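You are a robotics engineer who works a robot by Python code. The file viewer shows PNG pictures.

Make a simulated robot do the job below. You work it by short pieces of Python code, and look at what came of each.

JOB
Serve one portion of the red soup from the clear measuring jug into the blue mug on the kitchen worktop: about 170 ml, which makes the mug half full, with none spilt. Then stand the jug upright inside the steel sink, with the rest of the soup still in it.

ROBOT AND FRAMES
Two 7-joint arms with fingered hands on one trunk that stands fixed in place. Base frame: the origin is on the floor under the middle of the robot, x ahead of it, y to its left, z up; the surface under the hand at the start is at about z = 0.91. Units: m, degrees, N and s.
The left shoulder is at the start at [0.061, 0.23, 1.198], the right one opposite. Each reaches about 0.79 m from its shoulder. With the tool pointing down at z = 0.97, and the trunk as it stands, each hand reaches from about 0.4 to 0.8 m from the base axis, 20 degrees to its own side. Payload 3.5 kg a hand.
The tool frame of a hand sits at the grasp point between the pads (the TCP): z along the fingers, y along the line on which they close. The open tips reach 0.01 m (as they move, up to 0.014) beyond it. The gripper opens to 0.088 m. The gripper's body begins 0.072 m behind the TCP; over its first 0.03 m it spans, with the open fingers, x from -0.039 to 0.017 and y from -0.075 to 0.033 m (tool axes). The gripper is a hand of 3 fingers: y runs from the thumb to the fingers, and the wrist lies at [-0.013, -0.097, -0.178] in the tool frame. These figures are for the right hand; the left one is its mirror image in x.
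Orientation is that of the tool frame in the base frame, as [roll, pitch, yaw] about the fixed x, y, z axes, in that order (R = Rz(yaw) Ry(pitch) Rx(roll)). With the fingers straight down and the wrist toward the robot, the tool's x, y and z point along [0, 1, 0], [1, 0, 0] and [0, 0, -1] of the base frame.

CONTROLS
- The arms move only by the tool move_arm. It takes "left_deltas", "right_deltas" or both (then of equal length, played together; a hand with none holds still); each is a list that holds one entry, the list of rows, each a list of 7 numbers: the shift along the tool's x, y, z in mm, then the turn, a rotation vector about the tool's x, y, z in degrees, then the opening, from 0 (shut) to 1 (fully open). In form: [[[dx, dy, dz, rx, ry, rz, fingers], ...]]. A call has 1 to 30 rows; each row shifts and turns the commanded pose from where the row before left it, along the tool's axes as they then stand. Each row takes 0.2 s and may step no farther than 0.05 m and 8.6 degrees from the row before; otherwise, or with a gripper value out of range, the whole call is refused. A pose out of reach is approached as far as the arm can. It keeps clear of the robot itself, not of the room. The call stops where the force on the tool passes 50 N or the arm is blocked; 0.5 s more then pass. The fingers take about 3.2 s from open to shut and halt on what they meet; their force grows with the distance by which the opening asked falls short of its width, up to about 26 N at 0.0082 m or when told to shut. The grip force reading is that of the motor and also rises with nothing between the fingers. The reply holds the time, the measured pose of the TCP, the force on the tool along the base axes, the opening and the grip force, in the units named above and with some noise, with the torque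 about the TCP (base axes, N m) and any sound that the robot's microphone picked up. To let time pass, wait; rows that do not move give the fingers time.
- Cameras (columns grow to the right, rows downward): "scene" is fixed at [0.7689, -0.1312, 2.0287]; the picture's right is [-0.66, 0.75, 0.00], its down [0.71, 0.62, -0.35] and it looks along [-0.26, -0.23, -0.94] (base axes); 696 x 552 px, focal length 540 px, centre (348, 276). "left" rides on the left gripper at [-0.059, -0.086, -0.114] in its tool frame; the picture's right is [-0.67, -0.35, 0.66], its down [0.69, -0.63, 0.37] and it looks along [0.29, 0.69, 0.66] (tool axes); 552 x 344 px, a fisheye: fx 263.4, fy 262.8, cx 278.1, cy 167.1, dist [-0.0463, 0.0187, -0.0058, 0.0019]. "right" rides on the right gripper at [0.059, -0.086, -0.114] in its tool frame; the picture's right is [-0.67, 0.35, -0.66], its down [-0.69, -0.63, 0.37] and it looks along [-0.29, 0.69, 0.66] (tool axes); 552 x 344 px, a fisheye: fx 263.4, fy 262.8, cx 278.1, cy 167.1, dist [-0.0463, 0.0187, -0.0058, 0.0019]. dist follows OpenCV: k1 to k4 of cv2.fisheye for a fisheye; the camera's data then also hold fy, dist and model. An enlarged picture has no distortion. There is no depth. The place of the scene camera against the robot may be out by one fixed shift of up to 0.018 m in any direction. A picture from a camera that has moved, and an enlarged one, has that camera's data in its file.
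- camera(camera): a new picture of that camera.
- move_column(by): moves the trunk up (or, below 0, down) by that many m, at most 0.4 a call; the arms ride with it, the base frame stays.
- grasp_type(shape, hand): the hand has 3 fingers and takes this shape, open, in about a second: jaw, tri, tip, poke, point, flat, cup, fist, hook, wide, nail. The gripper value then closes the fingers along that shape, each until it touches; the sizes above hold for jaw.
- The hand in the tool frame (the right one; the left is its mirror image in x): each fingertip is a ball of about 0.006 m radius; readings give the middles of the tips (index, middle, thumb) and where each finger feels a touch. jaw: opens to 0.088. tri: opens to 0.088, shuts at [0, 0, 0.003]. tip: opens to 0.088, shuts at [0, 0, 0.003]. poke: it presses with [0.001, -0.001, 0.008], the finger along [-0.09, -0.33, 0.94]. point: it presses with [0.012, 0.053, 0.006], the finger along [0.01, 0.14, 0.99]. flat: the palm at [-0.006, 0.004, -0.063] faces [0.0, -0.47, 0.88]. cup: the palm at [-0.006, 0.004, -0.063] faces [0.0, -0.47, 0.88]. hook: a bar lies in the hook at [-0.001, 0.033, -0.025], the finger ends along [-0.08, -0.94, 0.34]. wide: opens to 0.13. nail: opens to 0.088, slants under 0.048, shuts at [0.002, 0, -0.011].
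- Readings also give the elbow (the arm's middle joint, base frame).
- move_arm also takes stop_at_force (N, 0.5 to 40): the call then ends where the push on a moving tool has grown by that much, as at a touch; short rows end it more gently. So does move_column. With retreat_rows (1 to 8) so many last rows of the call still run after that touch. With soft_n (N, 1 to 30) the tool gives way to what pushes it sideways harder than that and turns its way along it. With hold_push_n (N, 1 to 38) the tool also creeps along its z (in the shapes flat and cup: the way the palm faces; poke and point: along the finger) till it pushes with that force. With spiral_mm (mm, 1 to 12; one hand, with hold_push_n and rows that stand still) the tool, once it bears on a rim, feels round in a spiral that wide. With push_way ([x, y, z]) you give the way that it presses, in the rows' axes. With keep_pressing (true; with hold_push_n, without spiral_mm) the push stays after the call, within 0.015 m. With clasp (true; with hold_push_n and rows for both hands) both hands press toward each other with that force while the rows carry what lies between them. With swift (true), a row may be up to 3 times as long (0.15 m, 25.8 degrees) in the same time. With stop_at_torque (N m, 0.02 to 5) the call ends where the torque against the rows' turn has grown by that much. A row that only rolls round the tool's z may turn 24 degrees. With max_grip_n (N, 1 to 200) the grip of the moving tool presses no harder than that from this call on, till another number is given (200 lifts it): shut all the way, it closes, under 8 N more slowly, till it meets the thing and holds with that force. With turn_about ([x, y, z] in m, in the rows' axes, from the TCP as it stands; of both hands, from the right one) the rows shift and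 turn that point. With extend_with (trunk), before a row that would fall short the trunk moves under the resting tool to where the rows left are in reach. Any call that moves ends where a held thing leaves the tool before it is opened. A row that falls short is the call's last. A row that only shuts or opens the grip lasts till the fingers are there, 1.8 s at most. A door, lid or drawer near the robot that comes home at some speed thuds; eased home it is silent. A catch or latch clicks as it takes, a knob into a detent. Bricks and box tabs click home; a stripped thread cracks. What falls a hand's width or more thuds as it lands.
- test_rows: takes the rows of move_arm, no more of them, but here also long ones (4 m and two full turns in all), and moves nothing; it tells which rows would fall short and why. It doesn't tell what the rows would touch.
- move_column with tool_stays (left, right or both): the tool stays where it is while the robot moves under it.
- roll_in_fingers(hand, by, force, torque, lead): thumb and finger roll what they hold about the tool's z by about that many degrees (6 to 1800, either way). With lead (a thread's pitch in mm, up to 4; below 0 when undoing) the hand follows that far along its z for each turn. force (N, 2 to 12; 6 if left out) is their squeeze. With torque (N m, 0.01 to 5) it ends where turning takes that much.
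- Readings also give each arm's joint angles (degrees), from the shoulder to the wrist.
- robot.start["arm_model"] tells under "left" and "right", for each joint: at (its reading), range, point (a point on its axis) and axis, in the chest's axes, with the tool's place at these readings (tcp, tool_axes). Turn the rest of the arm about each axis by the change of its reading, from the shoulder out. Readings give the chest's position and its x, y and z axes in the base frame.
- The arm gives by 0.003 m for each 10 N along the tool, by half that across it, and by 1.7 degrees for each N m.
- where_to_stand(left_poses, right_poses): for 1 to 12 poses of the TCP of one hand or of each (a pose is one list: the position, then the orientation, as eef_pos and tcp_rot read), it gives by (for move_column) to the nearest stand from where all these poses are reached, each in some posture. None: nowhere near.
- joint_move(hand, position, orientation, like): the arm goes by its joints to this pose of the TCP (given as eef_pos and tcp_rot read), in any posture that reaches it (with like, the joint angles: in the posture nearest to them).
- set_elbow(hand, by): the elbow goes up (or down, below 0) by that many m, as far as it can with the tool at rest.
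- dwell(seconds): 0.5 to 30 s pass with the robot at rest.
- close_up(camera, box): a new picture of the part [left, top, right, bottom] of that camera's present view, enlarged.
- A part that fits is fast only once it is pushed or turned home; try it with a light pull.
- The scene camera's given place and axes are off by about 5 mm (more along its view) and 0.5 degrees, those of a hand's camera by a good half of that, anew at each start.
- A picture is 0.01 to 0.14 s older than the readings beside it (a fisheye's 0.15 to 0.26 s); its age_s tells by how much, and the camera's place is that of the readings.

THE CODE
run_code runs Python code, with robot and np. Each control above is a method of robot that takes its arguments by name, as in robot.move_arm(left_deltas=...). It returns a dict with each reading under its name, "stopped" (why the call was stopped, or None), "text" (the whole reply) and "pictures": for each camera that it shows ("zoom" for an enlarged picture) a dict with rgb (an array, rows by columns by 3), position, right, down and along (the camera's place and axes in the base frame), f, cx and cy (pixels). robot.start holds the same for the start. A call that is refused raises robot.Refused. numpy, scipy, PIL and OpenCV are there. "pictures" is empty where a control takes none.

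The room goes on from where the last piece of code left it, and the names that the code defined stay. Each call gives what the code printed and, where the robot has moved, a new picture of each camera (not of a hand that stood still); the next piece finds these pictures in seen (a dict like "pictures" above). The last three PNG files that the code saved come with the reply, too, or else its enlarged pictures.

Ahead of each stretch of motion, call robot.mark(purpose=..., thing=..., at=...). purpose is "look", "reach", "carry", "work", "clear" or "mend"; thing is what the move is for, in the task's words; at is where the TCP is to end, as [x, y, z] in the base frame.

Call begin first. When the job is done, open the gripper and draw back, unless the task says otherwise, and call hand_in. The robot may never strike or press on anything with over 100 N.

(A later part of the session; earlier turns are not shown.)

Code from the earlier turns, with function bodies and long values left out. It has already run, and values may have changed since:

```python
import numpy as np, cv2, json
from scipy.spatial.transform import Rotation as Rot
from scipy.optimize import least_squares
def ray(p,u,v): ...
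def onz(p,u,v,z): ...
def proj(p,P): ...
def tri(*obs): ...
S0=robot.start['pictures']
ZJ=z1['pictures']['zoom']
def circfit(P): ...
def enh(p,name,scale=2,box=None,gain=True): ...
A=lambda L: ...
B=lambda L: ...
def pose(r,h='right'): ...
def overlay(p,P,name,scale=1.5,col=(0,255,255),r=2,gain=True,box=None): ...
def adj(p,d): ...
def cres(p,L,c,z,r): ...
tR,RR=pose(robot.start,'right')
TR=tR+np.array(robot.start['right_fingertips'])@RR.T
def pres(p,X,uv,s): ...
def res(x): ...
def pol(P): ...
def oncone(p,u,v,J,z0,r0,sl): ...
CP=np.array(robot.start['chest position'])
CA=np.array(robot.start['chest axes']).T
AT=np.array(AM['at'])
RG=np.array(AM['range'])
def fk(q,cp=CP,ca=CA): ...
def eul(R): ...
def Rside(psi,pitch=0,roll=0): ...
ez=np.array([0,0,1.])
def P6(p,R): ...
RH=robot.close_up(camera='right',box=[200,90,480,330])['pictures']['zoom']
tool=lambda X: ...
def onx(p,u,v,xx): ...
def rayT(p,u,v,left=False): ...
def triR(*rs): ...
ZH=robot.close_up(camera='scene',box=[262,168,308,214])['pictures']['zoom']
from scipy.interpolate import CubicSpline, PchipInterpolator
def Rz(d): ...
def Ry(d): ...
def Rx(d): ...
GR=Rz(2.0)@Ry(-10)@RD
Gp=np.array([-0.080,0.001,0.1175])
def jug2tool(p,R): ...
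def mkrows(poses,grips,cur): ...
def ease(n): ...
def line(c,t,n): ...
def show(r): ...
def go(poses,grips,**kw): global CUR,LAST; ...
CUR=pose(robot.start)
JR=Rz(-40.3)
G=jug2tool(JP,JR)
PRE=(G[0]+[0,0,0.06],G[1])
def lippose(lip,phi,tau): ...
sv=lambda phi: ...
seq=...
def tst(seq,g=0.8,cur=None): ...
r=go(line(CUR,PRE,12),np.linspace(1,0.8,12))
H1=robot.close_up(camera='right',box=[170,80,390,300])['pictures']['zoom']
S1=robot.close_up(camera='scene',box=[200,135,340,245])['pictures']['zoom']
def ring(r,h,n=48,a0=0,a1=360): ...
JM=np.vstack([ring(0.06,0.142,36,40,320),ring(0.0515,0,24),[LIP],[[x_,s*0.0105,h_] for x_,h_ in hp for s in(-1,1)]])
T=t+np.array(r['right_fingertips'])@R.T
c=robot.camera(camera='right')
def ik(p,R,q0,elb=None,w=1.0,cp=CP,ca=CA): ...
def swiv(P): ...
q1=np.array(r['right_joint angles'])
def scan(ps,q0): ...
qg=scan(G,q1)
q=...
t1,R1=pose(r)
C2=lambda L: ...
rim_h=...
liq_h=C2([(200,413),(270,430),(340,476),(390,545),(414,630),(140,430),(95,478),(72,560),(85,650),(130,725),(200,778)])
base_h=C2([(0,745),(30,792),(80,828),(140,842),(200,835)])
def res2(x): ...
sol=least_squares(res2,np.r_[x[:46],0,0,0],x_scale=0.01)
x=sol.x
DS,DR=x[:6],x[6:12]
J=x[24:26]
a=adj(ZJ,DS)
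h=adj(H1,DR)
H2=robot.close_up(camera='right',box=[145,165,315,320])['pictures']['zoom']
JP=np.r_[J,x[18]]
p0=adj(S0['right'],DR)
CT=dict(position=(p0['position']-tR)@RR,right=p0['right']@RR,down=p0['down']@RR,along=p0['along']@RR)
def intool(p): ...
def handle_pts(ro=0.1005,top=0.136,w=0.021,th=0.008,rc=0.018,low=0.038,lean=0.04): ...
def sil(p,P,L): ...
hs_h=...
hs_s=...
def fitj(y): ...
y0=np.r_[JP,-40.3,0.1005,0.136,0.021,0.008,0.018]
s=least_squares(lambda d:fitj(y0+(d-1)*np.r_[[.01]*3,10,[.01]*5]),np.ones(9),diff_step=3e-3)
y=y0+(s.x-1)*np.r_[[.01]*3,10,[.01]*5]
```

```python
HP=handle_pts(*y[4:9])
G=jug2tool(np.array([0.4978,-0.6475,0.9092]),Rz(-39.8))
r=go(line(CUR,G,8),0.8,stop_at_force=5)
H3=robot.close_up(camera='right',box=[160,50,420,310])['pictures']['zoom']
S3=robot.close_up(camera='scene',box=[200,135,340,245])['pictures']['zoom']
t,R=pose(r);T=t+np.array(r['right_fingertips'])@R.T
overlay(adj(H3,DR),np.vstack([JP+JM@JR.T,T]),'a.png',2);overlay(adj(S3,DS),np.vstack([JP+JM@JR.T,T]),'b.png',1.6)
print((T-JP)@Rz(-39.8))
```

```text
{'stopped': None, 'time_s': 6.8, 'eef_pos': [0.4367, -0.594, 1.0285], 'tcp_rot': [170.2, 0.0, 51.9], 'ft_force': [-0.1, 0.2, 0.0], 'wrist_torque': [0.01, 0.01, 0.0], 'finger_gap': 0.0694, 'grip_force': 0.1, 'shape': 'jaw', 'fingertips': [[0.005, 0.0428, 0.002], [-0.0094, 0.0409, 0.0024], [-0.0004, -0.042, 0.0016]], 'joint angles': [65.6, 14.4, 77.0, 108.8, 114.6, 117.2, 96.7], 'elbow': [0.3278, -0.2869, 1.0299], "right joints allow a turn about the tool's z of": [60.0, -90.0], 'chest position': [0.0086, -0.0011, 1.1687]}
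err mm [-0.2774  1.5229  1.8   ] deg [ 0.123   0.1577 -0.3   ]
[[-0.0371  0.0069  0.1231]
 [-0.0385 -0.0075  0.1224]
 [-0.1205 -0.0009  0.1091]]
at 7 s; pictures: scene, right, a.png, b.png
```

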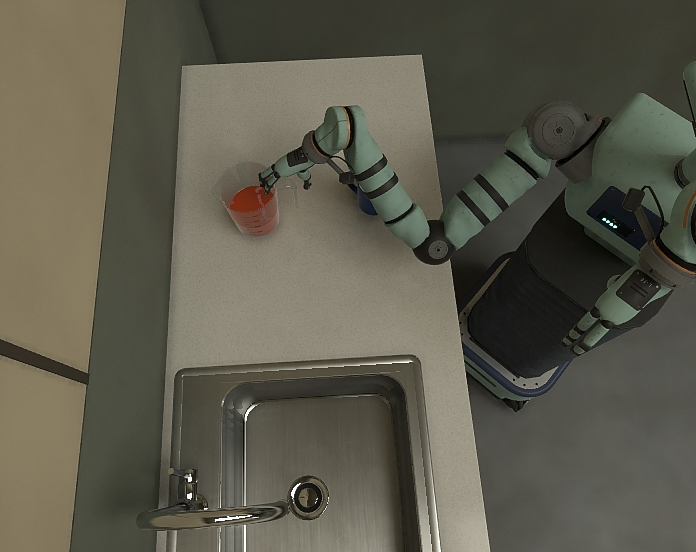

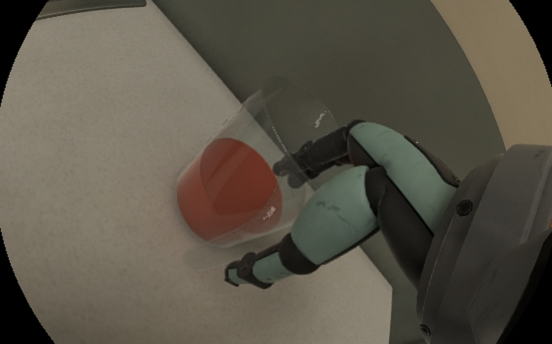

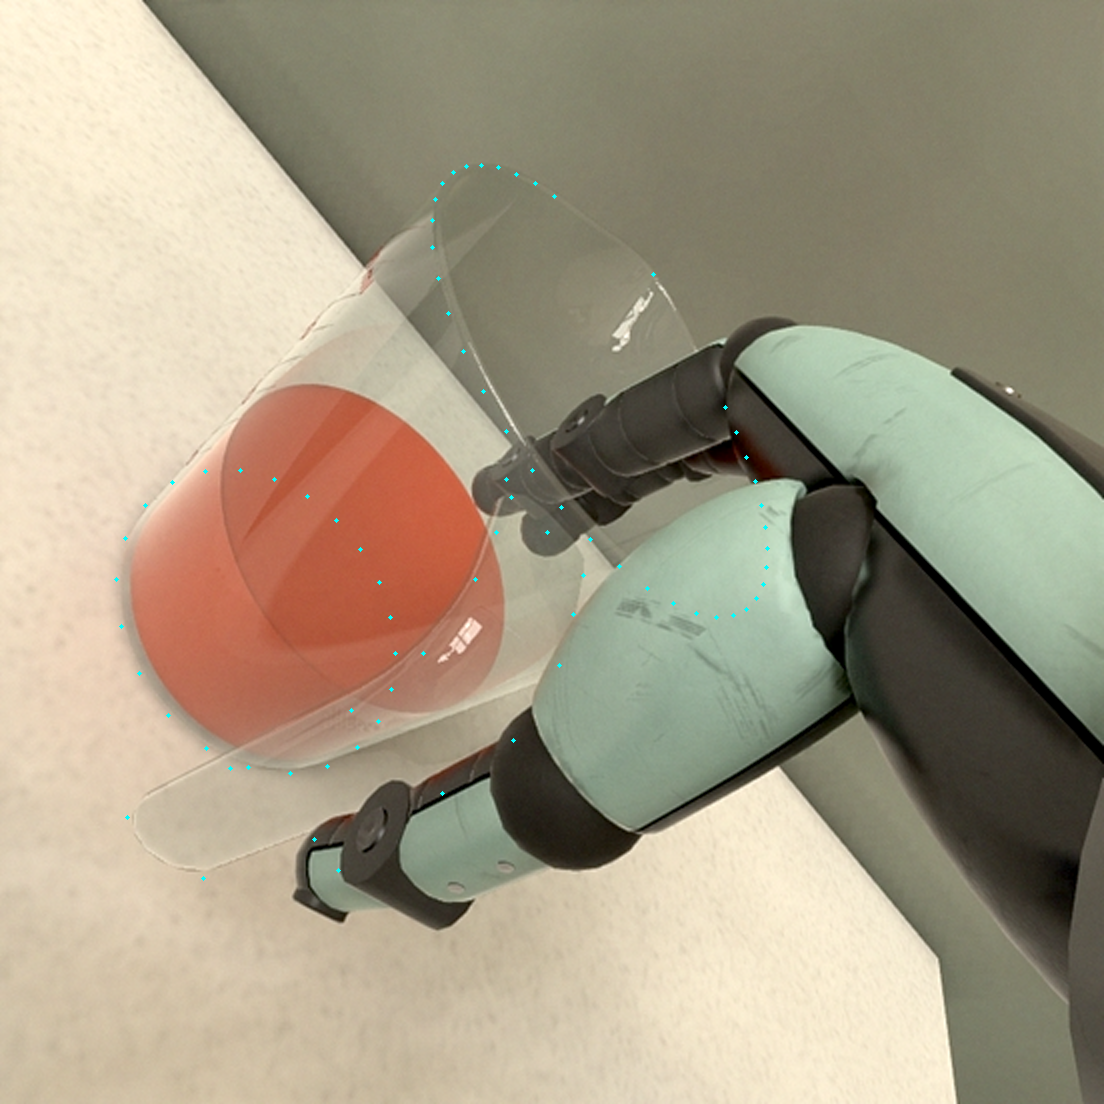

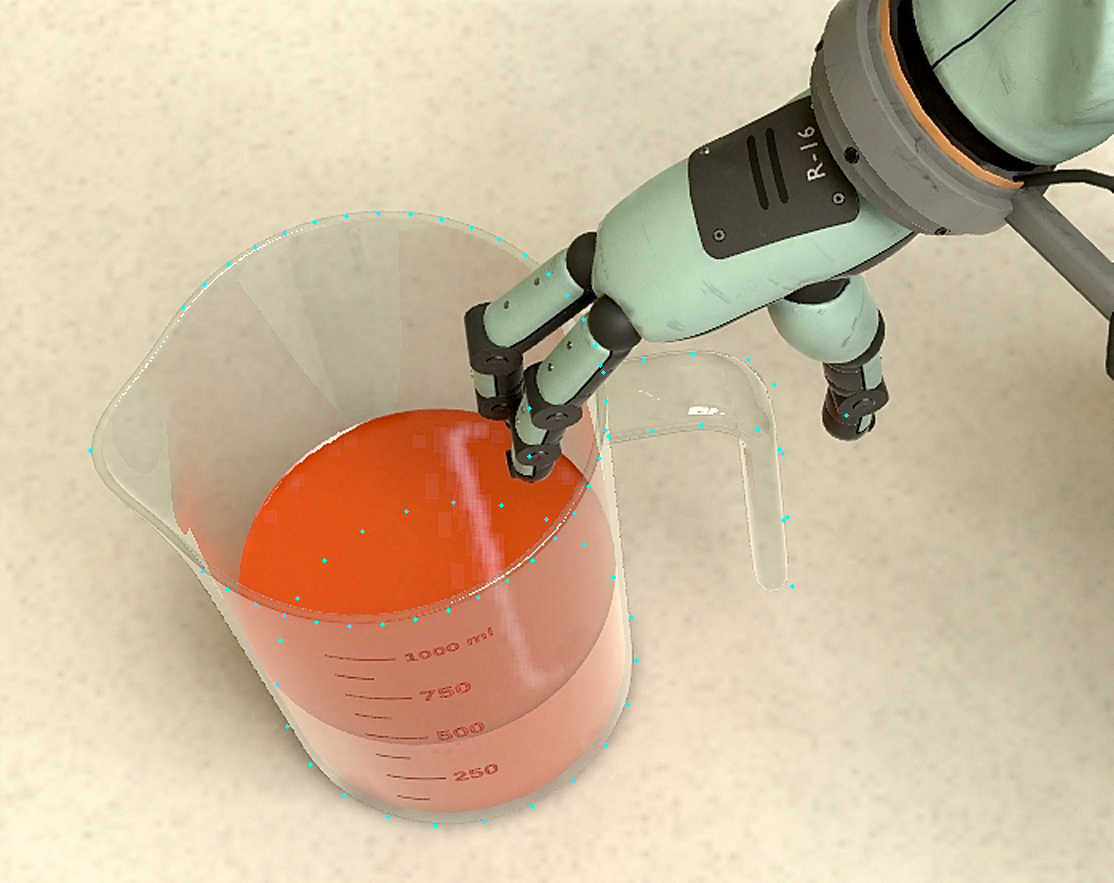

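```python
r=go([CUR]*3,0.0)
print(r['text'][r['text'].find('right_eef'):])
H4=robot.close_up(camera='right',box=[160,50,420,310])['pictures']['zoom']
S4=robot.close_up(camera='scene',box=[200,135,340,245])['pictures']['zoom']
t,R=pose(r);T=t+np.array(r['right_fingertips'])@R.T
overlay(adj(H4,DR),np.vstack([JP+JM@JR.T,T]),'a.png',2);overlay(adj(S4,DS),np.vstack([JP+JM@JR.T,T]),'b.png',1.6)
print((T-JP)@Rz(-39.8))
```

```text
{'stopped': None, 'time_s': 8.9, 'eef_pos': [0.4369, -0.5941, 1.0286], 'tcp_rot': [170.1, -0.1, 52.4], 'ft_force': [0.6, -0.2, 0.4], 'mean force': [0.54, -0.4, 0.08], 'wrist_torque': [0.13, 0.07, -0.02], 'finger_gap': 0.0372, 'grip_force': 26.2, 'shape': 'jaw', 'fingertips': [[0.0053, 0.0271, 0.0035], [-0.0092, 0.0264, 0.0029], [0.0011, -0.0273, 0.0026]], 'touch': [[0.0055, 0.0238, 0.0028], [-0.0101, 0.0235, 0.0025], [0.0002, -0.0237, 0.0031]], 'joint angles': [65.5, 14.4, 77.0, 108.9, 114.7, 117.5, 96.2], 'elbow': [0.3278, -0.2869, 1.0299], "right joints allow a turn about the tool's z of": [60.0, -90.0], 'chest position': [0.0088, -0.0015, 1.1686]}
err mm [-0.0774  1.4229  1.9   ] deg [0.1403 0.018  0.2001]
right_eef_pos: [0.4369, -0.5941, 1.0286]
right_tcp_rot: [170.1, -0.1, 52.4]
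right_ft_force: [0.6, -0.2, 0.4]
right_mean force: [0.54, -0.4, 0.08]
right_wrist_torque: [0.13, 0.07, -0.02]
right_finger_gap: 0.0372
right_grip_force: 26.2
right_shape: jaw
right_fingertips: [[0.0053, 0.0271, 0.0035], [-0.0092, 0.0264, 0.0029], [0.0011, -0.0273, 0.0026]]
right_touch: [[0.0055, 0.0238, 0.0028], [-0.0101, 0.0235, 0.0025], [0.0002, -0.0237, 0.0031]]
right_joint angles: [65.5, 14.4, 77.0, 108.9, 114.7, 117.5, 96.2]
right_elbow: [0.3278, -0.2869, 1.0299]
right joints allow a turn about the tool's z of: [60.0, -90.0]
trunk travel left (down, up): [-0.245, 0.209]
chest position: [0.0088, -0.0015, 1.1686]
chest axes: [[0.9928, 0.0001, -0.1201], [0.0, 1.0, 0.0015], [0.1201, -0.0015, 0.9928]]
[[-0.0522  0.0071  0.1191]
 [-0.0524 -0.0074  0.1195]
 [-0.1057  0.0008  0.1106]]
at 9 s; pictures: scene, right, a.png, b.png
```

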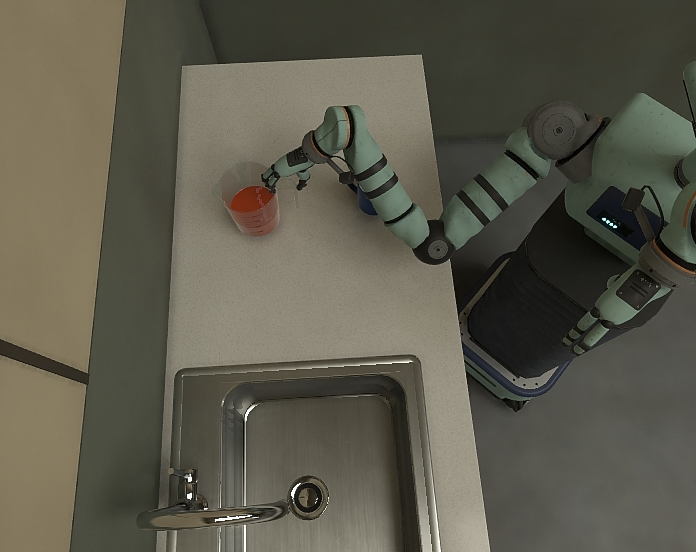

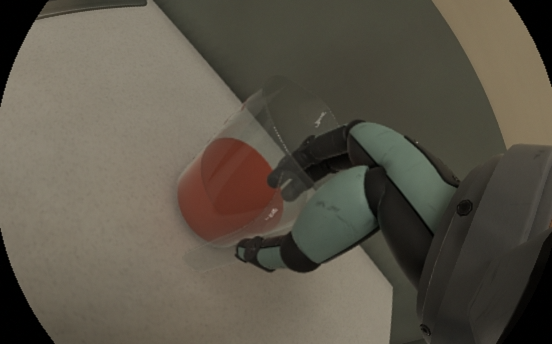

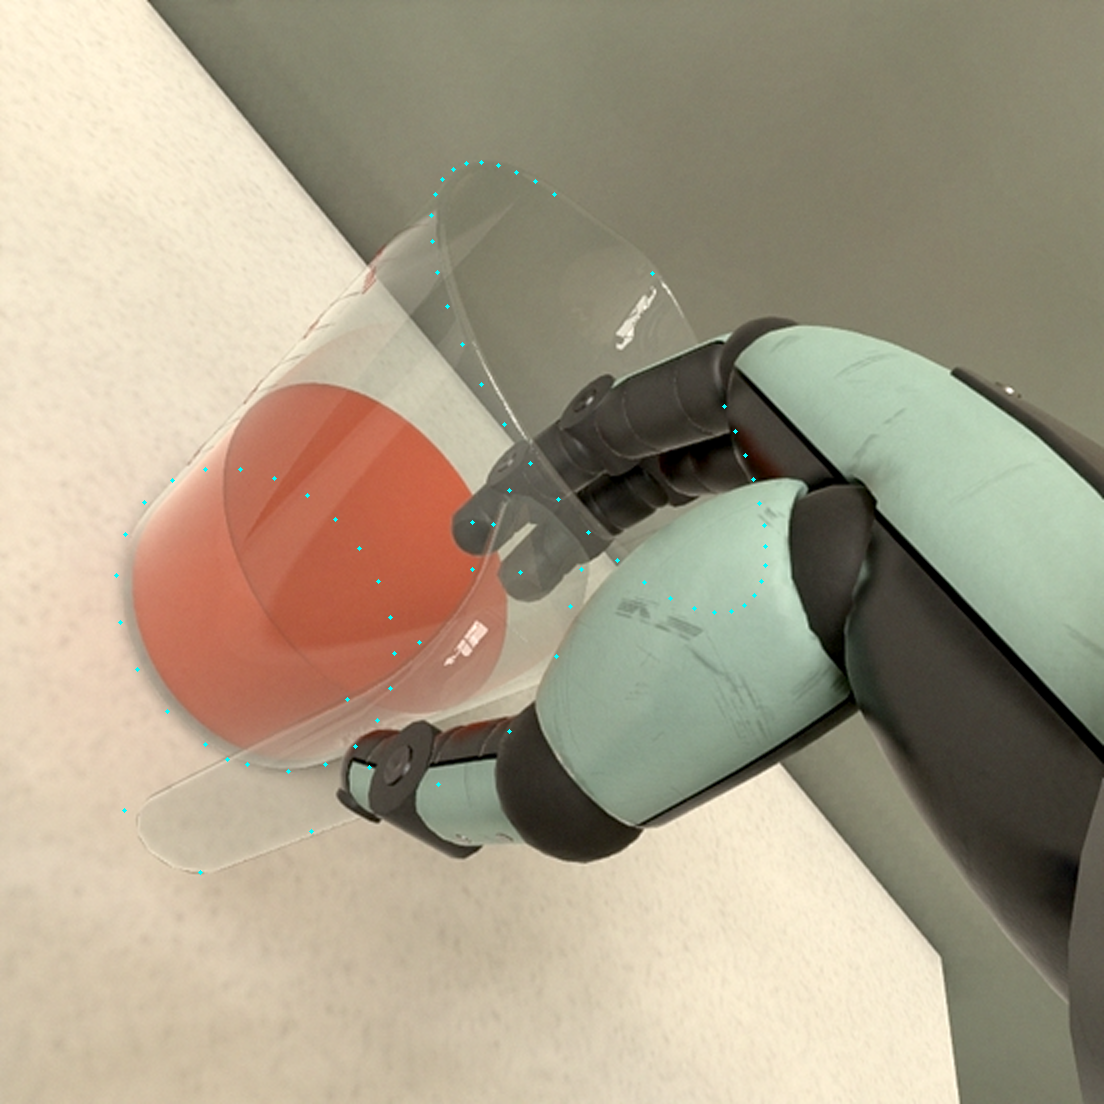

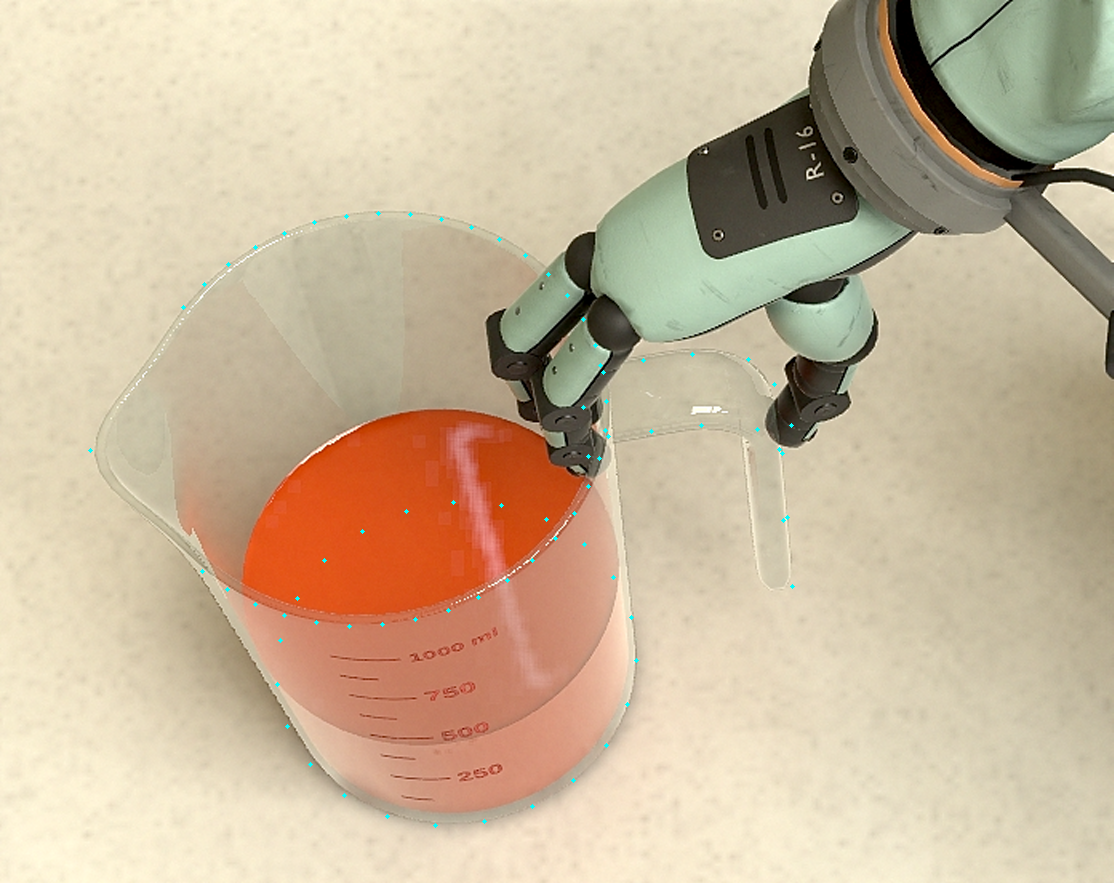

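```python
MUG=np.array([0.2883,-0.4735,1.0048]);PHI=-45
robot.mark(purpose='carry',thing='clear measuring jug',at=[float(v) for v in jug2tool(*lippose(MUG-0.015*sv(PHI)+[0,0,.03],PHI,56))[0]])
UP=(CUR[0]+[0,0,0.03],CUR[1])
r=go(line(CUR,UP,6)+[UP]*5,0.0)
H5=robot.close_up(camera='right',box=[160,50,420,310])['pictures']['zoom']
S5=robot.close_up(camera='scene',box=[200,135,340,245])['pictures']['zoom']
t,R=pose(r);T=t+np.array(r['right_fingertips'])@R.T
def tool2jug(t,R): Rj=R@GR.T;return t-Rj@Gp,Rj
pj,Rj=tool2jug(t,R)
overlay(adj(H5,DR),np.vstack([pj+JM@Rj.T,T]),'a.png',2);overlay(adj(S5,DS),np.vstack([pj+JM@Rj.T,T]),'b.png',1.6)
```

```text
{'stopped': None, 'time_s': 11.2, 'eef_pos': [0.4362, -0.5947, 1.0589], 'tcp_rot': [169.7, -0.1, 52.5], 'ft_force': [-0.1, 0.1, -5.5], 'mean force': [0.17, 0.03, -5.78], 'wrist_torque': [0.28, 0.33, -0.02], 'finger_gap': 0.0368, 'grip_force': 26.7, 'shape': 'jaw', 'fingertips': [[0.0053, 0.0271, 0.0035], [-0.0092, 0.0264, 0.0029], [0.0004, -0.0271, 0.0015]], 'touch': [[0.0048, 0.0239, 0.0031], [-0.0105, 0.0238, 0.0032], [-0.0015, -0.0238, 0.0026]], 'joint angles': [68.5, 17.0, 75.1, 108.6, 109.5, 122.2, 93.3], 'elbow': [0.3345, -0.294, 1.0509], "right joints allow a turn about the tool's z of": [60.0, -40.0], 'chest position': [0.0093, -0.0028, 1.1682]}
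err mm [-0.7774  0.8229  2.2   ] deg [-0.1041 -0.2986  0.2997]
at 11 s; pictures: scene, right, a.png, b.png
```

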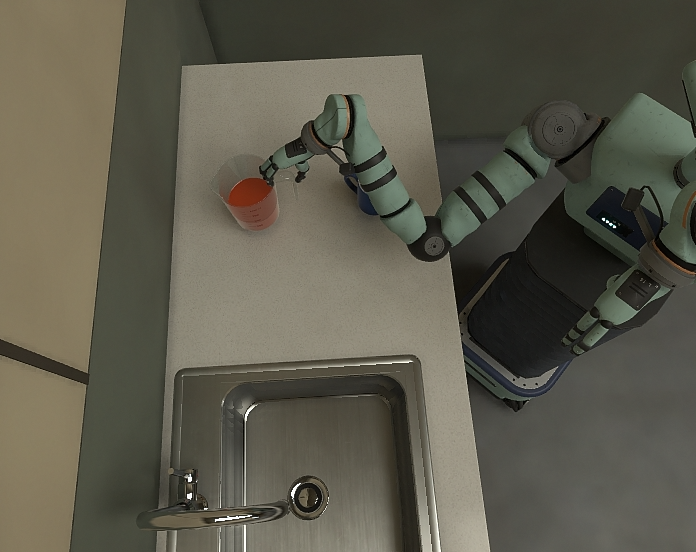

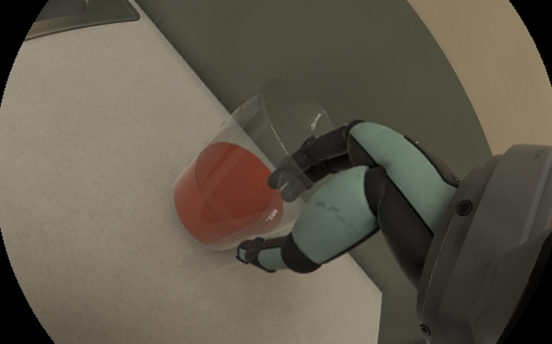

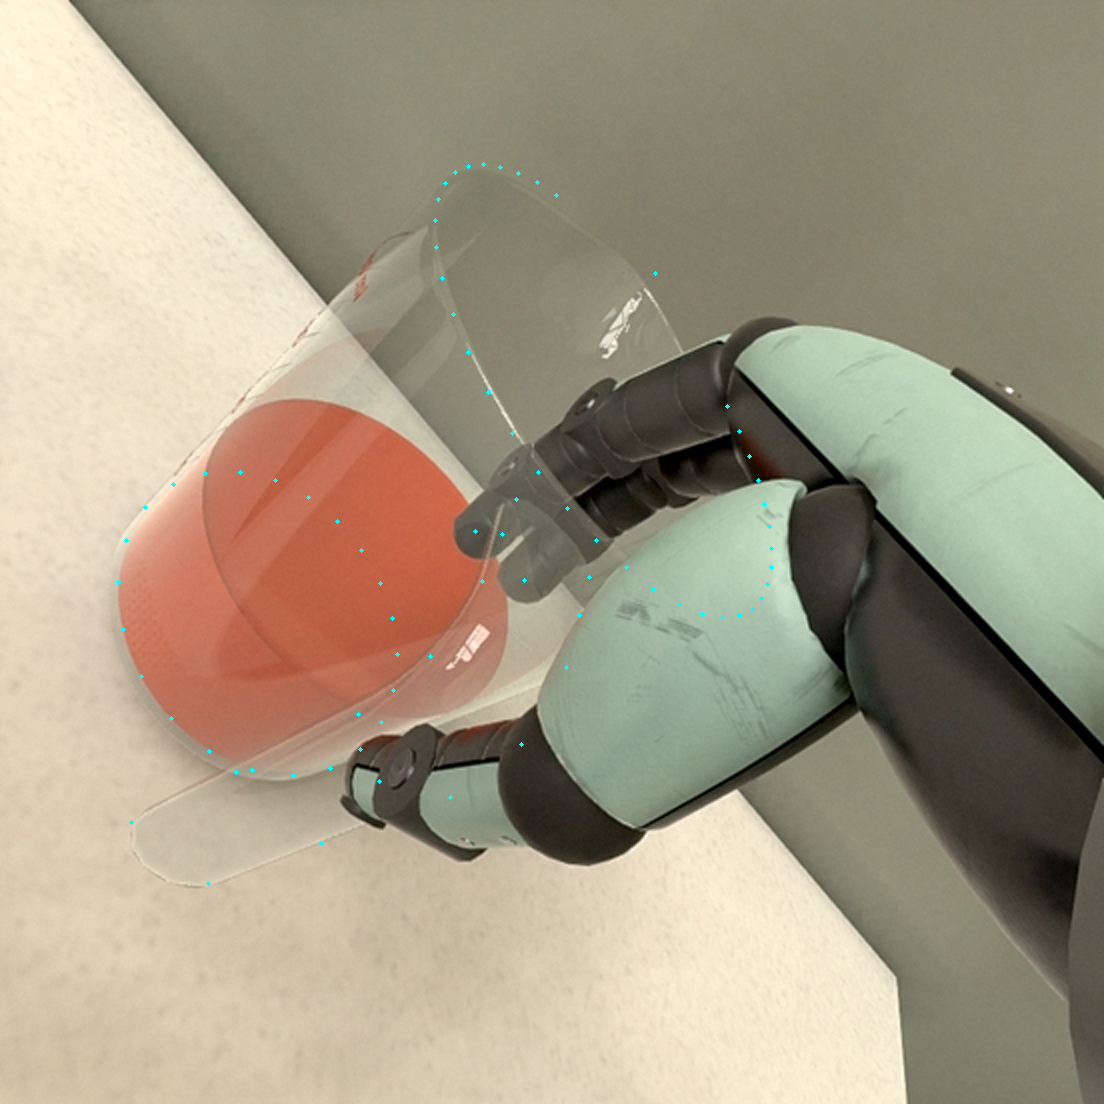

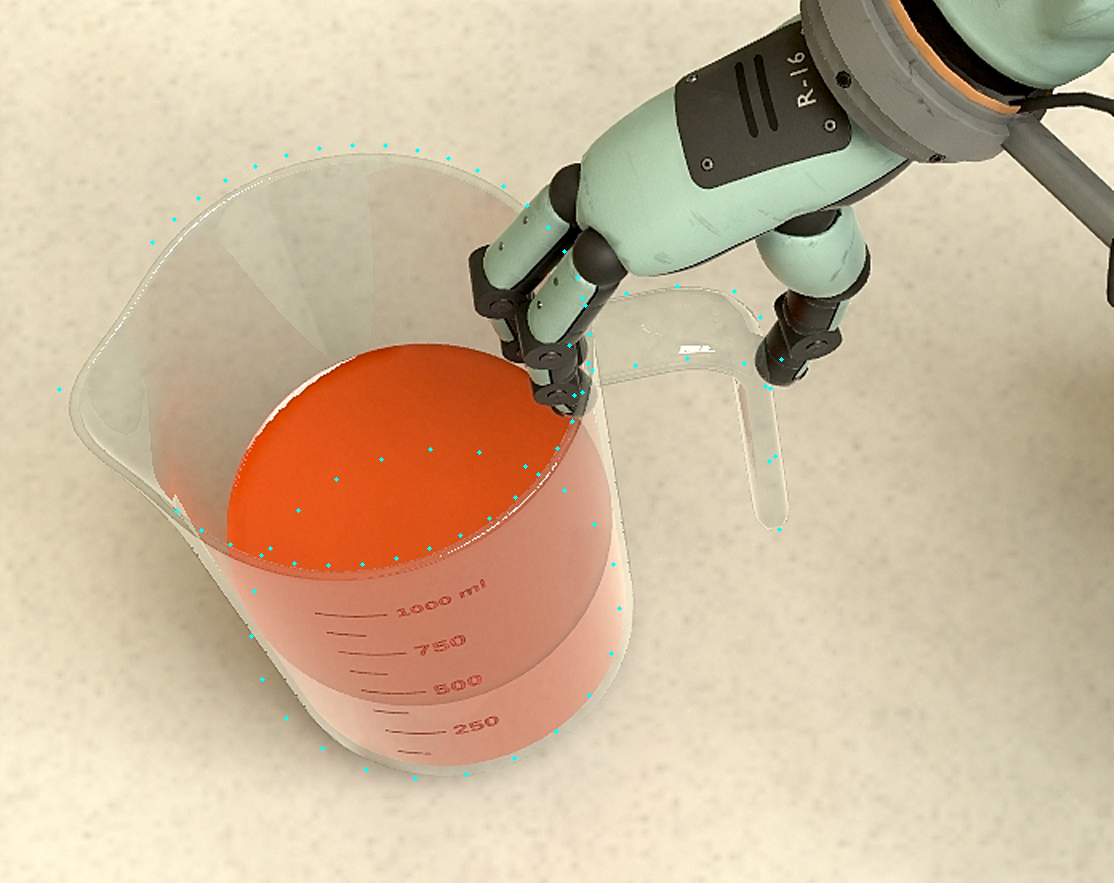

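```python
gx,gy,gz=np.meshgrid(np.arange(-0.06,0.073,0.001),np.arange(-0.0595,0.06,0.001),np.arange(0.0025,0.142,0.001),indexing='ij')
ang=np.degrees(np.arctan2(gy,gx));rad=np.hypot(gx,gy)
rin=0.0488+0.062*gz
fl=0.012*np.exp(-(ang/17)**2)*np.clip((gz-0.105)/0.037,0,1)**2
V1=np.c_[gx[rad<rin+fl],gz[rad<rin+fl]];V0=np.c_[gx[rad<rin],gz[rad<rin]]
print('vol at level',(V1[:,1]<0.0537).sum()/1000,'marks',[(V1[:,1]<h_-0.9109).sum()/1000 for h_ in (0.9449,0.9743,1.0018,1.0276)])
def cap(V,tau,lr): t=np.radians(tau);return ((V[:,1]-0.142)*np.cos(t)-(V[:,0]-lr)*np.sin(t)<0).sum()/1000
for tau in range(50,84,2): print(tau,cap(V1,tau,0.0696),max(cap(V1,tau,0.0696),max(((V1[:,1]-h_)*np.cos(np.radians(tau))-(V1[:,0]-(0.0488+0.062*h_+0.012*((h_-0.105)/0.037)**2))*np.sin(np.radians(tau))<0).sum()/1000 for h_ in (0.115,0.12,0.125,0.13,0.135))),cap(V0,tau,0.0576))
LIP=np.array([0.071,0,0.142])
JS=np.vstack([ring(0.0509+0.063*h_,h_,24) for h_ in np.linspace(0,0.142,15)]+[[LIP],HP[::3,::6].reshape(-1,3)])
def mugclear(P):
    d=np.hypot(P[:,0]-MUG[0],P[:,1]-MUG[1])-0.04;dz=P[:,2]-MUG[2]
    c1=np.hypot(np.maximum(d,0),np.maximum(dz,0))
    hc=MUG+0.055*sv(-68);d=np.hypot(P[:,0]-hc[0],P[:,1]-hc[1])-0.022
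    return min(c1.min(),np.hypot(np.maximum(d,0),np.maximum(dz+0.008,0)).min())
def segd(P,a_,b_):
    u=b_-a_;s=np.clip((P-a_)@u/(u@u),0,1);return np.linalg.norm(P-a_-s[:,None]*u,axis=1).min()
pj,Rj=tool2jug(*CUR);l0=pj+Rj@LIP;print(l0)
lend=MUG-0.016*sv(PHI)+[0,0,0.035]
K=np.array([np.r_[l0,-39.8,0],np.r_[l0-0.025*sv(-40)+[0,0,0.062],-40,10],np.r_[MUG+0.17*sv(-40)+[0,0,0.15],-42,28],np.r_[MUG+0.05*sv(-42)+[0,0,0.115],-44,43],np.r_[lend,PHI,52]])
sp=PchipInterpolator([0,0.2,0.48,0.74,1],K)
jp=[lippose(k[:3],k[3],k[4]) for k in sp(ease(28))];path=[jug2tool(*j) for j in jp]
q=np.array(r['right_joint angles']);rows=np.array(mkrows(path,0,CUR))
for j,ps,row in zip(jp,path,rows):
    qn,e=ik(*ps,q);P=fk(qn)[2];W_=j[0]+JS@j[1].T
    print(ps[0],'step',np.linalg.norm(row[:3]).round(),'dq',abs(qn-q).max().round(),'mug %.3f upper %.3f fore %.3f'%(mugclear(W_),segd(W_,P[1],P[3]),segd(W_,P[3],P[5])),qn.round(),P[3].round(2));q=qn
print(tst(path,0))
```

```text
vol at level 417.34 marks [np.float64(250.532), np.float64(495.058), np.float64(747.556), np.float64(997.066)]
50 482.024 482.024 607.7
52 433.366 433.366 565.434
54 385.178 385.178 520.172
56 338.708 338.708 474.122
58 294.154 295.562 428.484
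60 252.346 257.29 384.352
62 212.866 221.352 341.432
64 176.416 189.012 300.464
66 142.526 159.416 261.148
68 111.48 132.982 223.688
70 83.54 108.518 188.24
72 59.192 87.488 155.354
74 38.142 68.178 124.422
76 20.848 52.094 95.364
78 8.624 37.108 69.902
80 1.472 24.356 46.936
82 0.0 13.882 27.012
[ 0.5523 -0.6929  1.0812]
[ 0.4369 -0.5955  1.0587] step 2.0 dq 2.0 mug 0.105 upper 0.299 fore 0.179 [ 68.  17.  75. 107. 110. 120.  95.] [ 0.33 -0.29  1.05]
[ 0.4366 -0.5952  1.0646] step 6.0 dq 2.0 mug 0.104 upper 0.296 fore 0.178 [ 69.  18.  75. 106. 109. 121.  95.] [ 0.34 -0.3   1.06]
[ 0.4359 -0.5946  1.0739] step 9.0 dq 3.0 mug 0.103 upper 0.292 fore 0.177 [ 70.  19.  74. 106. 106. 124.  93.] [ 0.34 -0.3   1.06]
[ 0.4344 -0.5933  1.0864] step 13.0 dq 4.0 mug 0.100 upper 0.286 fore 0.176 [ 72.  20.  73. 105. 102. 126.  91.] [ 0.34 -0.3   1.08]
[ 0.4318 -0.591   1.1012] step 15.0 dq 5.0 mug 0.098 upper 0.279 fore 0.174 [ 75.  21.  73. 104.  97. 129.  89.] [ 0.35 -0.3   1.09]
[ 0.428  -0.5877  1.1171] step 17.0 dq 6.0 mug 0.097 upper 0.273 fore 0.172 [ 78.  23.  72. 103.  91. 132.  86.] [ 0.35 -0.3   1.11]
[ 0.4229 -0.5833  1.1324] step 17.0 dq 7.0 mug 0.098 upper 0.268 fore 0.170 [ 82.  23.  72. 101.  84. 134.  82.] [ 0.36 -0.3   1.13]
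[ 0.4169 -0.578   1.1449] step 15.0 dq 6.0 mug 0.099 upper 0.265 fore 0.169 [ 86.  24.  73. 100.  78. 136.  80.] [ 0.36 -0.3   1.15]
[ 0.4072 -0.5694  1.1552] step 17.0 dq 7.0 mug 0.095 upper 0.262 fore 0.168 [ 90.  24.  74. 100.  71. 136.  76.] [ 0.36 -0.29  1.17]
[ 0.3908 -0.555   1.1663] step 24.0 dq 9.0 mug 0.077 upper 0.261 fore 0.168 [ 95.  23.  75. 102.  62. 136.  73.] [ 0.37 -0.28  1.2 ]
[ 0.3697 -0.5364  1.1776] step 30.0 dq 9.0 mug 0.064 upper 0.261 fore 0.167 [101.  21.  76. 104.  53. 136.  69.] [ 0.37 -0.26  1.23]
[ 0.3463 -0.5157  1.1886] step 33.0 dq 9.0 mug 0.062 upper 0.260 fore 0.167 [107.  20.  77. 107.  45. 134.  67.] [ 0.36 -0.24  1.25]
[ 0.3238 -0.4959  1.1986] step 32.0 dq 8.0 mug 0.051 upper 0.254 fore 0.168 [111.  18.  77. 109.  37. 133.  65.] [ 0.36 -0.23  1.28]
[ 0.3049 -0.4793  1.2068] step 26.0 dq 7.0 mug 0.045 upper 0.243 fore 0.168 [115.  17.  78. 111.  30. 133.  64.] [ 0.35 -0.22  1.29]
[ 0.2869 -0.4637  1.2114] step 24.0 dq 6.0 mug 0.037 upper 0.228 fore 0.168 [118.  16.  78. 113.  25. 132.  64.] [ 0.34 -0.21  1.31]
[ 0.2697 -0.4488  1.2125] step 23.0 dq 5.0 mug 0.036 upper 0.212 fore 0.168 [121.  15.  78. 115.  20. 131.  63.] [ 0.34 -0.2   1.32]
[ 0.2542 -0.4354  1.2109] step 21.0 dq 4.0 mug 0.032 upper 0.196 fore 0.168 [122.  14.  79. 117.  16. 130.  62.] [ 0.33 -0.19  1.32]
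[ 0.2413 -0.424   1.2076] step 17.0 dq 3.0 mug 0.029 upper 0.182 fore 0.168 [123.  13.  79. 119.  13. 129.  62.] [ 0.33 -0.19  1.33]
[ 0.2316 -0.415   1.2032] step 14.0 dq 2.0 mug 0.036 upper 0.172 fore 0.169 [123.  12.  79. 121.  11. 129.  62.] [ 0.33 -0.18  1.33]
[ 0.2234 -0.4073  1.1968] step 13.0 dq 2.0 mug 0.042 upper 0.163 fore 0.169 [123.  11.  80. 122.   9. 128.  61.] [ 0.33 -0.18  1.32]
[ 0.2165 -0.4007  1.1887] step 13.0 dq 2.0 mug 0.044 upper 0.156 fore 0.170 [123.  11.  81. 124.   9. 127.  61.] [ 0.33 -0.18  1.32]
[ 0.2108 -0.3953  1.1797] step 12.0 dq 2.0 mug 0.043 upper 0.151 fore 0.171 [122.  10.  81. 126.   9. 126.  60.] [ 0.34 -0.18  1.32]
[ 0.2064 -0.3909  1.1706] step 11.0 dq 2.0 mug 0.040 upper 0.148 fore 0.171 [121.  10.  82. 128.   9. 126.  60.] [ 0.34 -0.17  1.31]
[ 0.2031 -0.3875  1.162 ] step 10.0 dq 1.0 mug 0.037 upper 0.147 fore 0.172 [120.   9.  82. 130.  10. 125.  59.] [ 0.34 -0.17  1.3 ]
[ 0.2008 -0.3851  1.1545] step 8.0 dq 1.0 mug 0.033 upper 0.147 fore 0.172 [119.   9.  83. 131.  11. 125.  59.] [ 0.34 -0.17  1.3 ]
[ 0.1994 -0.3834  1.1487] step 6.0 dq 1.0 mug 0.030 upper 0.148 fore 0.173 [118.   9.  84. 132.  11. 124.  58.] [ 0.34 -0.17  1.29]
[ 0.1986 -0.3824  1.145 ] step 4.0 dq 1.0 mug 0.027 upper 0.148 fore 0.173 [117.   9.  84. 132.  12. 124.  58.] [ 0.35 -0.17  1.29]
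[ 0.1983 -0.3821  1.1437] step 1.0 dq 0.0 mug 0.027 upper 0.149 fore 0.173 [117.   9.  84. 132.  12. 124.  58.] [ 0.35 -0.17  1.29]
every row is in reach
at 11 s; pictures: scene
```

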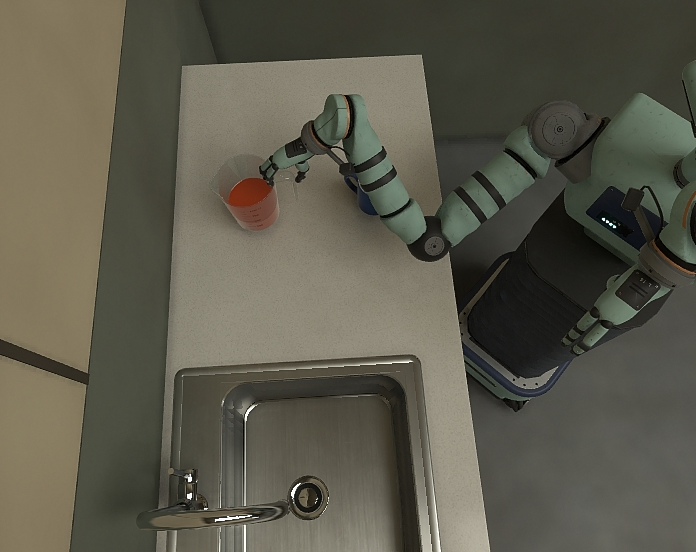

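```python
PHI=-40
lend=MUG-0.016*sv(PHI)+[0,0,0.04]
K=np.array([np.r_[l0,-39.8,0],np.r_[l0-0.03*sv(-40)+[0,0,0.066],-40,9],np.r_[MUG+0.17*sv(-40)+[0,0,0.157],-40,24],np.r_[MUG+0.05*sv(-40)+[0,0,0.125],-40,36],np.r_[lend,PHI,42]])
sp=PchipInterpolator([0,0.2,0.48,0.74,1],K)
jp=[lippose(k[:3],k[3],k[4]) for k in sp(ease(26))];path=[jug2tool(*j) for j in jp]
def audit(jp,path,every=1):
    q=np.array(LAST['right_joint angles']);rows=np.array(mkrows(path,0,CUR))
    for i,(j,ps,row) in enumerate(zip(jp,path,rows)):
        qn,e=ik(*ps,q);P=fk(qn)[2];W_=j[0]+JS@j[1].T
        if i%every==0 or i==len(jp)-1: print(i,ps[0],'step',np.linalg.norm(row[:3]).round(),np.linalg.norm(row[3:6]).round(1),'dq',abs(qn-q).max().round(),'mug %.3f low %.3f upper %.3f'%(mugclear(W_),W_[:,2].min(),segd(W_,P[1],P[3])),qn.round(),P[3].round(2))
        q=qn
    print(tst(path,0))
audit(jp,path)
```

```text
0 [ 0.4369 -0.5954  1.0591] step 2.0 0.2 dq 2.0 mug 0.105 low 0.941 upper 0.299 [ 68.  17.  75. 107. 110. 120.  95.] [ 0.33 -0.29  1.05]
1 [ 0.4366 -0.5951  1.0661] step 7.0 0.5 dq 2.0 mug 0.104 low 0.947 upper 0.296 [ 69.  18.  75. 106. 108. 122.  94.] [ 0.34 -0.3   1.06]
2 [ 0.4355 -0.5941  1.0771] step 11.0 0.8 dq 3.0 mug 0.102 low 0.956 upper 0.290 [ 71.  19.  74. 106. 105. 124.  93.] [ 0.34 -0.3   1.07]
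3 [ 0.4332 -0.592   1.0916] step 15.0 1.2 dq 5.0 mug 0.099 low 0.968 upper 0.284 [ 73.  20.  73. 105. 100. 127.  91.] [ 0.34 -0.3   1.08]
4 [ 0.4294 -0.5887  1.1084] step 18.0 1.5 dq 6.0 mug 0.097 low 0.982 upper 0.277 [ 76.  22.  72. 104.  94. 130.  87.] [ 0.35 -0.3   1.1 ]
5 [ 0.4238 -0.5838  1.1257] step 19.0 1.8 dq 7.0 mug 0.096 low 0.995 upper 0.271 [ 80.  23.  72. 103.  88. 133.  84.] [ 0.36 -0.3   1.12]
6 [ 0.4166 -0.5777  1.141 ] step 18.0 2.0 dq 7.0 mug 0.097 low 1.007 upper 0.267 [ 84.  23.  73. 103.  81. 135.  80.] [ 0.36 -0.3   1.14]
7 [ 0.4073 -0.57    1.1524] step 17.0 2.3 dq 7.0 mug 0.098 low 1.013 upper 0.264 [ 89.  23.  73. 102.  74. 136.  76.] [ 0.36 -0.29  1.17]
8 [ 0.3915 -0.557   1.1637] step 23.0 2.7 dq 8.0 mug 0.081 low 1.020 upper 0.263 [ 94.  22.  75. 104.  66. 136.  72.] [ 0.37 -0.28  1.19]
9 [ 0.3698 -0.5393  1.1751] step 30.0 2.9 dq 9.0 mug 0.066 low 1.026 upper 0.263 [100.  21.  76. 107.  57. 135.  68.] [ 0.37 -0.26  1.22]
10 [ 0.3449 -0.519   1.1859] step 34.0 3.1 dq 8.0 mug 0.063 low 1.032 upper 0.263 [106.  19.  77. 110.  48. 134.  64.] [ 0.36 -0.24  1.25]
11 [ 0.3201 -0.4987  1.1955] step 33.0 3.1 dq 8.0 mug 0.057 low 1.037 upper 0.258 [111.  18.  77. 113.  41. 132.  62.] [ 0.36 -0.23  1.27]
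12 [ 0.2989 -0.4811  1.2031] step 29.0 2.9 dq 6.0 mug 0.047 low 1.041 upper 0.249 [115.  16.  77. 115.  34. 131.  60.] [ 0.35 -0.22  1.29]
13 [ 0.2784 -0.464   1.207 ] step 27.0 3.0 dq 6.0 mug 0.038 low 1.042 upper 0.235 [118.  15.  77. 118.  29. 130.  59.] [ 0.34 -0.2   1.31]
14 [ 0.2586 -0.4474  1.2073] step 26.0 2.9 dq 5.0 mug 0.035 low 1.039 upper 0.218 [121.  14.  77. 120.  24. 128.  58.] [ 0.34 -0.19  1.32]
15 [ 0.241  -0.4325  1.2048] step 23.0 2.6 dq 4.0 mug 0.030 low 1.035 upper 0.201 [123.  13.  76. 123.  20. 127.  56.] [ 0.33 -0.18  1.32]
16 [ 0.2265 -0.4203  1.2004] step 19.0 2.1 dq 3.0 mug 0.024 low 1.029 upper 0.187 [123.  11.  76. 126.  18. 126.  55.] [ 0.33 -0.18  1.33]
17 [ 0.2152 -0.4108  1.1942] step 16.0 1.6 dq 2.0 mug 0.028 low 1.022 upper 0.176 [124.  11.  76. 128.  16. 125.  55.] [ 0.33 -0.17  1.33]
18 [ 0.2055 -0.4027  1.1852] step 16.0 1.3 dq 3.0 mug 0.034 low 1.012 upper 0.168 [123.  10.  76. 131.  16. 123.  54.] [ 0.33 -0.17  1.32]
19 [ 0.1974 -0.3959  1.1743] step 15.0 1.1 dq 3.0 mug 0.036 low 1.000 upper 0.163 [123.   9.  77. 133.  16. 122.  52.] [ 0.33 -0.17  1.32]
20 [ 0.1909 -0.3905  1.1628] step 14.0 0.9 dq 2.0 mug 0.035 low 0.989 upper 0.160 [121.   9.  77. 136.  16. 121.  51.] [ 0.34 -0.17  1.31]
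21 [ 0.186  -0.3863  1.1517] step 13.0 0.7 dq 2.0 mug 0.032 low 0.977 upper 0.160 [120.   9.  78. 138.  18. 120.  50.] [ 0.34 -0.17  1.31]
22 [ 0.1824 -0.3833  1.142 ] step 11.0 0.5 dq 2.0 mug 0.029 low 0.967 upper 0.161 [119.   8.  79. 140.  19. 119.  49.] [ 0.34 -0.17  1.3 ]
23 [ 0.18   -0.3813  1.1343] step 8.0 0.3 dq 1.0 mug 0.026 low 0.959 upper 0.162 [118.   8.  79. 141.  20. 119.  49.] [ 0.34 -0.17  1.3 ]
24 [ 0.1786 -0.3802  1.1294] step 5.0 0.2 dq 1.0 mug 0.024 low 0.954 upper 0.164 [118.   8.  80. 142.  21. 118.  48.] [ 0.34 -0.17  1.29]
25 [ 0.1782 -0.3798  1.1276] step 2.0 0.1 dq 0.0 mug 0.023 low 0.953 upper 0.164 [117.   8.  80. 142.  21. 118.  48.] [ 0.34 -0.17  1.29]
every row is in reach
at 11 s; pictures: scene
```

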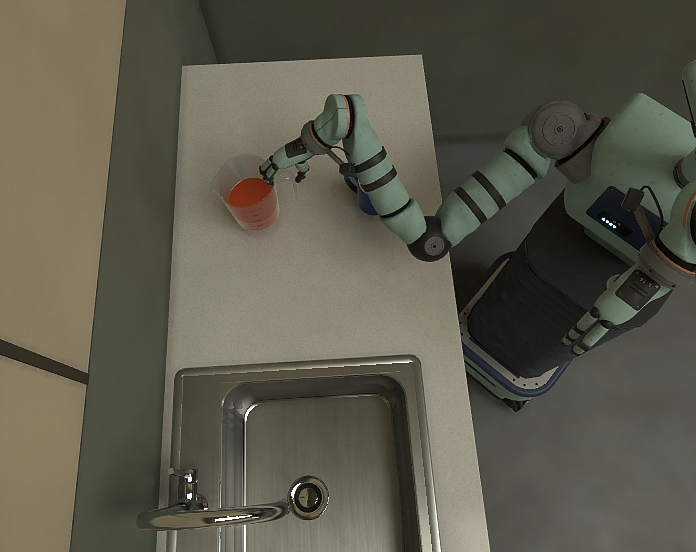

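```python
PHI=-33
lend=MUG-0.014*sv(PHI)+[0,0,0.04]
K=np.array([np.r_[l0,-39.8,0],np.r_[l0-0.03*sv(-40)+[0,0,0.066],-39.5,9],np.r_[MUG+0.17*sv(-39)+[0,0,0.157],-37,25],np.r_[MUG+0.05*sv(-36)+[0,0,0.123],-34.5,38],np.r_[lend,PHI,45]])
sp=PchipInterpolator([0,0.2,0.48,0.74,1],K)
jp=[lippose(k[:3],k[3],k[4]) for k in sp(ease(26))];path=[jug2tool(*j) for j in jp]
audit(jp,path,5)
assert min(mugclear(j[0]+JS@j[1].T) for j in jp)>0.02 and 'every' in tst(path,0)
robot.mark(purpose='carry',thing='clear measuring jug',at=[float(v) for v in path[-1][0]])
r=go(path+[path[-1]]*4,0.0)
def box_of(p,P,m=8):
    U=proj(p,P);c=(U.min(0)+U.max(0))/2;s=(U.max(0)-U.min(0)).max()/2+m
    H,W_=np.array(p['rgb']).shape[:2]
    return [int(max(c[0]-s,0)),int(max(c[1]-s,0)),int(min(c[0]+s,W_)),int(min(c[1]+s,H))]
MR=MUG+ring(0.04,0,25)
def look(r,whole=True):
    t,R=pose(r);pj,Rj=tool2jug(t,R);Wj=pj+JM@Rj.T
    pr=robot.camera(camera='right')['pictures']['right']
    Pb=np.vstack([Wj,MR]) if whole else np.vstack([MR,MR-[0,0,0.05],[pj+Rj@LIP]])
    H=robot.close_up(camera='right',box=box_of(pr,Pb))['pictures']['zoom']
    S=robot.close_up(camera='scene',box=box_of(adj(S0['scene'],DS),Pb,12))['pictures']['zoom']
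    overlay(adj(H,DR),np.vstack([Wj,MR]),'a.png',2);overlay(adj(S,DS),np.vstack([Wj,MR]),'b.png',1.6)
    return H,S
H6,S6=look(r)
```

```text
0 [ 0.4369 -0.5955  1.0591] step 2.0 0.2 dq 2.0 mug 0.105 low 0.941 upper 0.299 [ 68.  17.  75. 107. 110. 120.  95.] [ 0.33 -0.29  1.05]
5 [ 0.4232 -0.5845  1.1255] step 19.0 1.8 dq 7.0 mug 0.096 low 0.995 upper 0.271 [ 80.  23.  72. 103.  88. 133.  83.] [ 0.36 -0.3   1.12]
10 [ 0.343  -0.5217  1.1875] step 34.0 3.4 dq 9.0 mug 0.065 low 1.033 upper 0.264 [107.  20.  78. 109.  48. 134.  62.] [ 0.36 -0.25  1.26]
15 [ 0.2375 -0.4397  1.2076] step 23.0 2.8 dq 4.0 mug 0.031 low 1.036 upper 0.205 [124.  14.  78. 121.  19. 127.  53.] [ 0.33 -0.19  1.33]
20 [ 0.1863 -0.4046  1.1674] step 13.0 1.0 dq 2.0 mug 0.037 low 0.992 upper 0.166 [123.  12.  80. 132.  16. 120.  47.] [ 0.33 -0.18  1.32]
25 [ 0.173  -0.3974  1.1342] step 2.0 0.1 dq 0.0 mug 0.024 low 0.959 upper 0.170 [119.  12.  82. 137.  20. 117.  44.] [ 0.34 -0.19  1.3 ]
every row is in reach
{'stopped': None, 'time_s': 17.6, 'eef_pos': [0.1721, -0.3979, 1.1367], 'tcp_rot': [-145.1, -1.4, 58.3], 'ft_force': [1.3, -0.4, -5.9], 'mean force': [-0.04, -0.11, -5.98], 'wrist_torque': [-0.03, -0.04, -0.02], 'finger_gap': 0.0365, 'grip_force': 25.8, 'shape': 'jaw', 'fingertips': [[0.0053, 0.0271, 0.0035], [-0.0092, 0.0264, 0.0029], [-0.0005, -0.0273, 0.0022]], 'touch': [[0.0053, 0.0239, 0.003], [-0.0097, 0.0238, 0.0036], [-0.0016, -0.0243, 0.0031]], 'joint angles': [118.4, 12.3, 80.4, 137.8, 17.9, 118.3, 41.3], 'elbow': [0.3454, -0.1942, 1.3004], "right joints allow a turn about the tool's z of": [180.0, -300.0], 'chest position': [0.008, -0.0025, 1.1691]}
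err mm [-0.9265 -0.4518  2.451 ] deg [-0.0553 -0.0629 -0.1165]
at 19 s; pictures: scene, right, a.png, b.png
```

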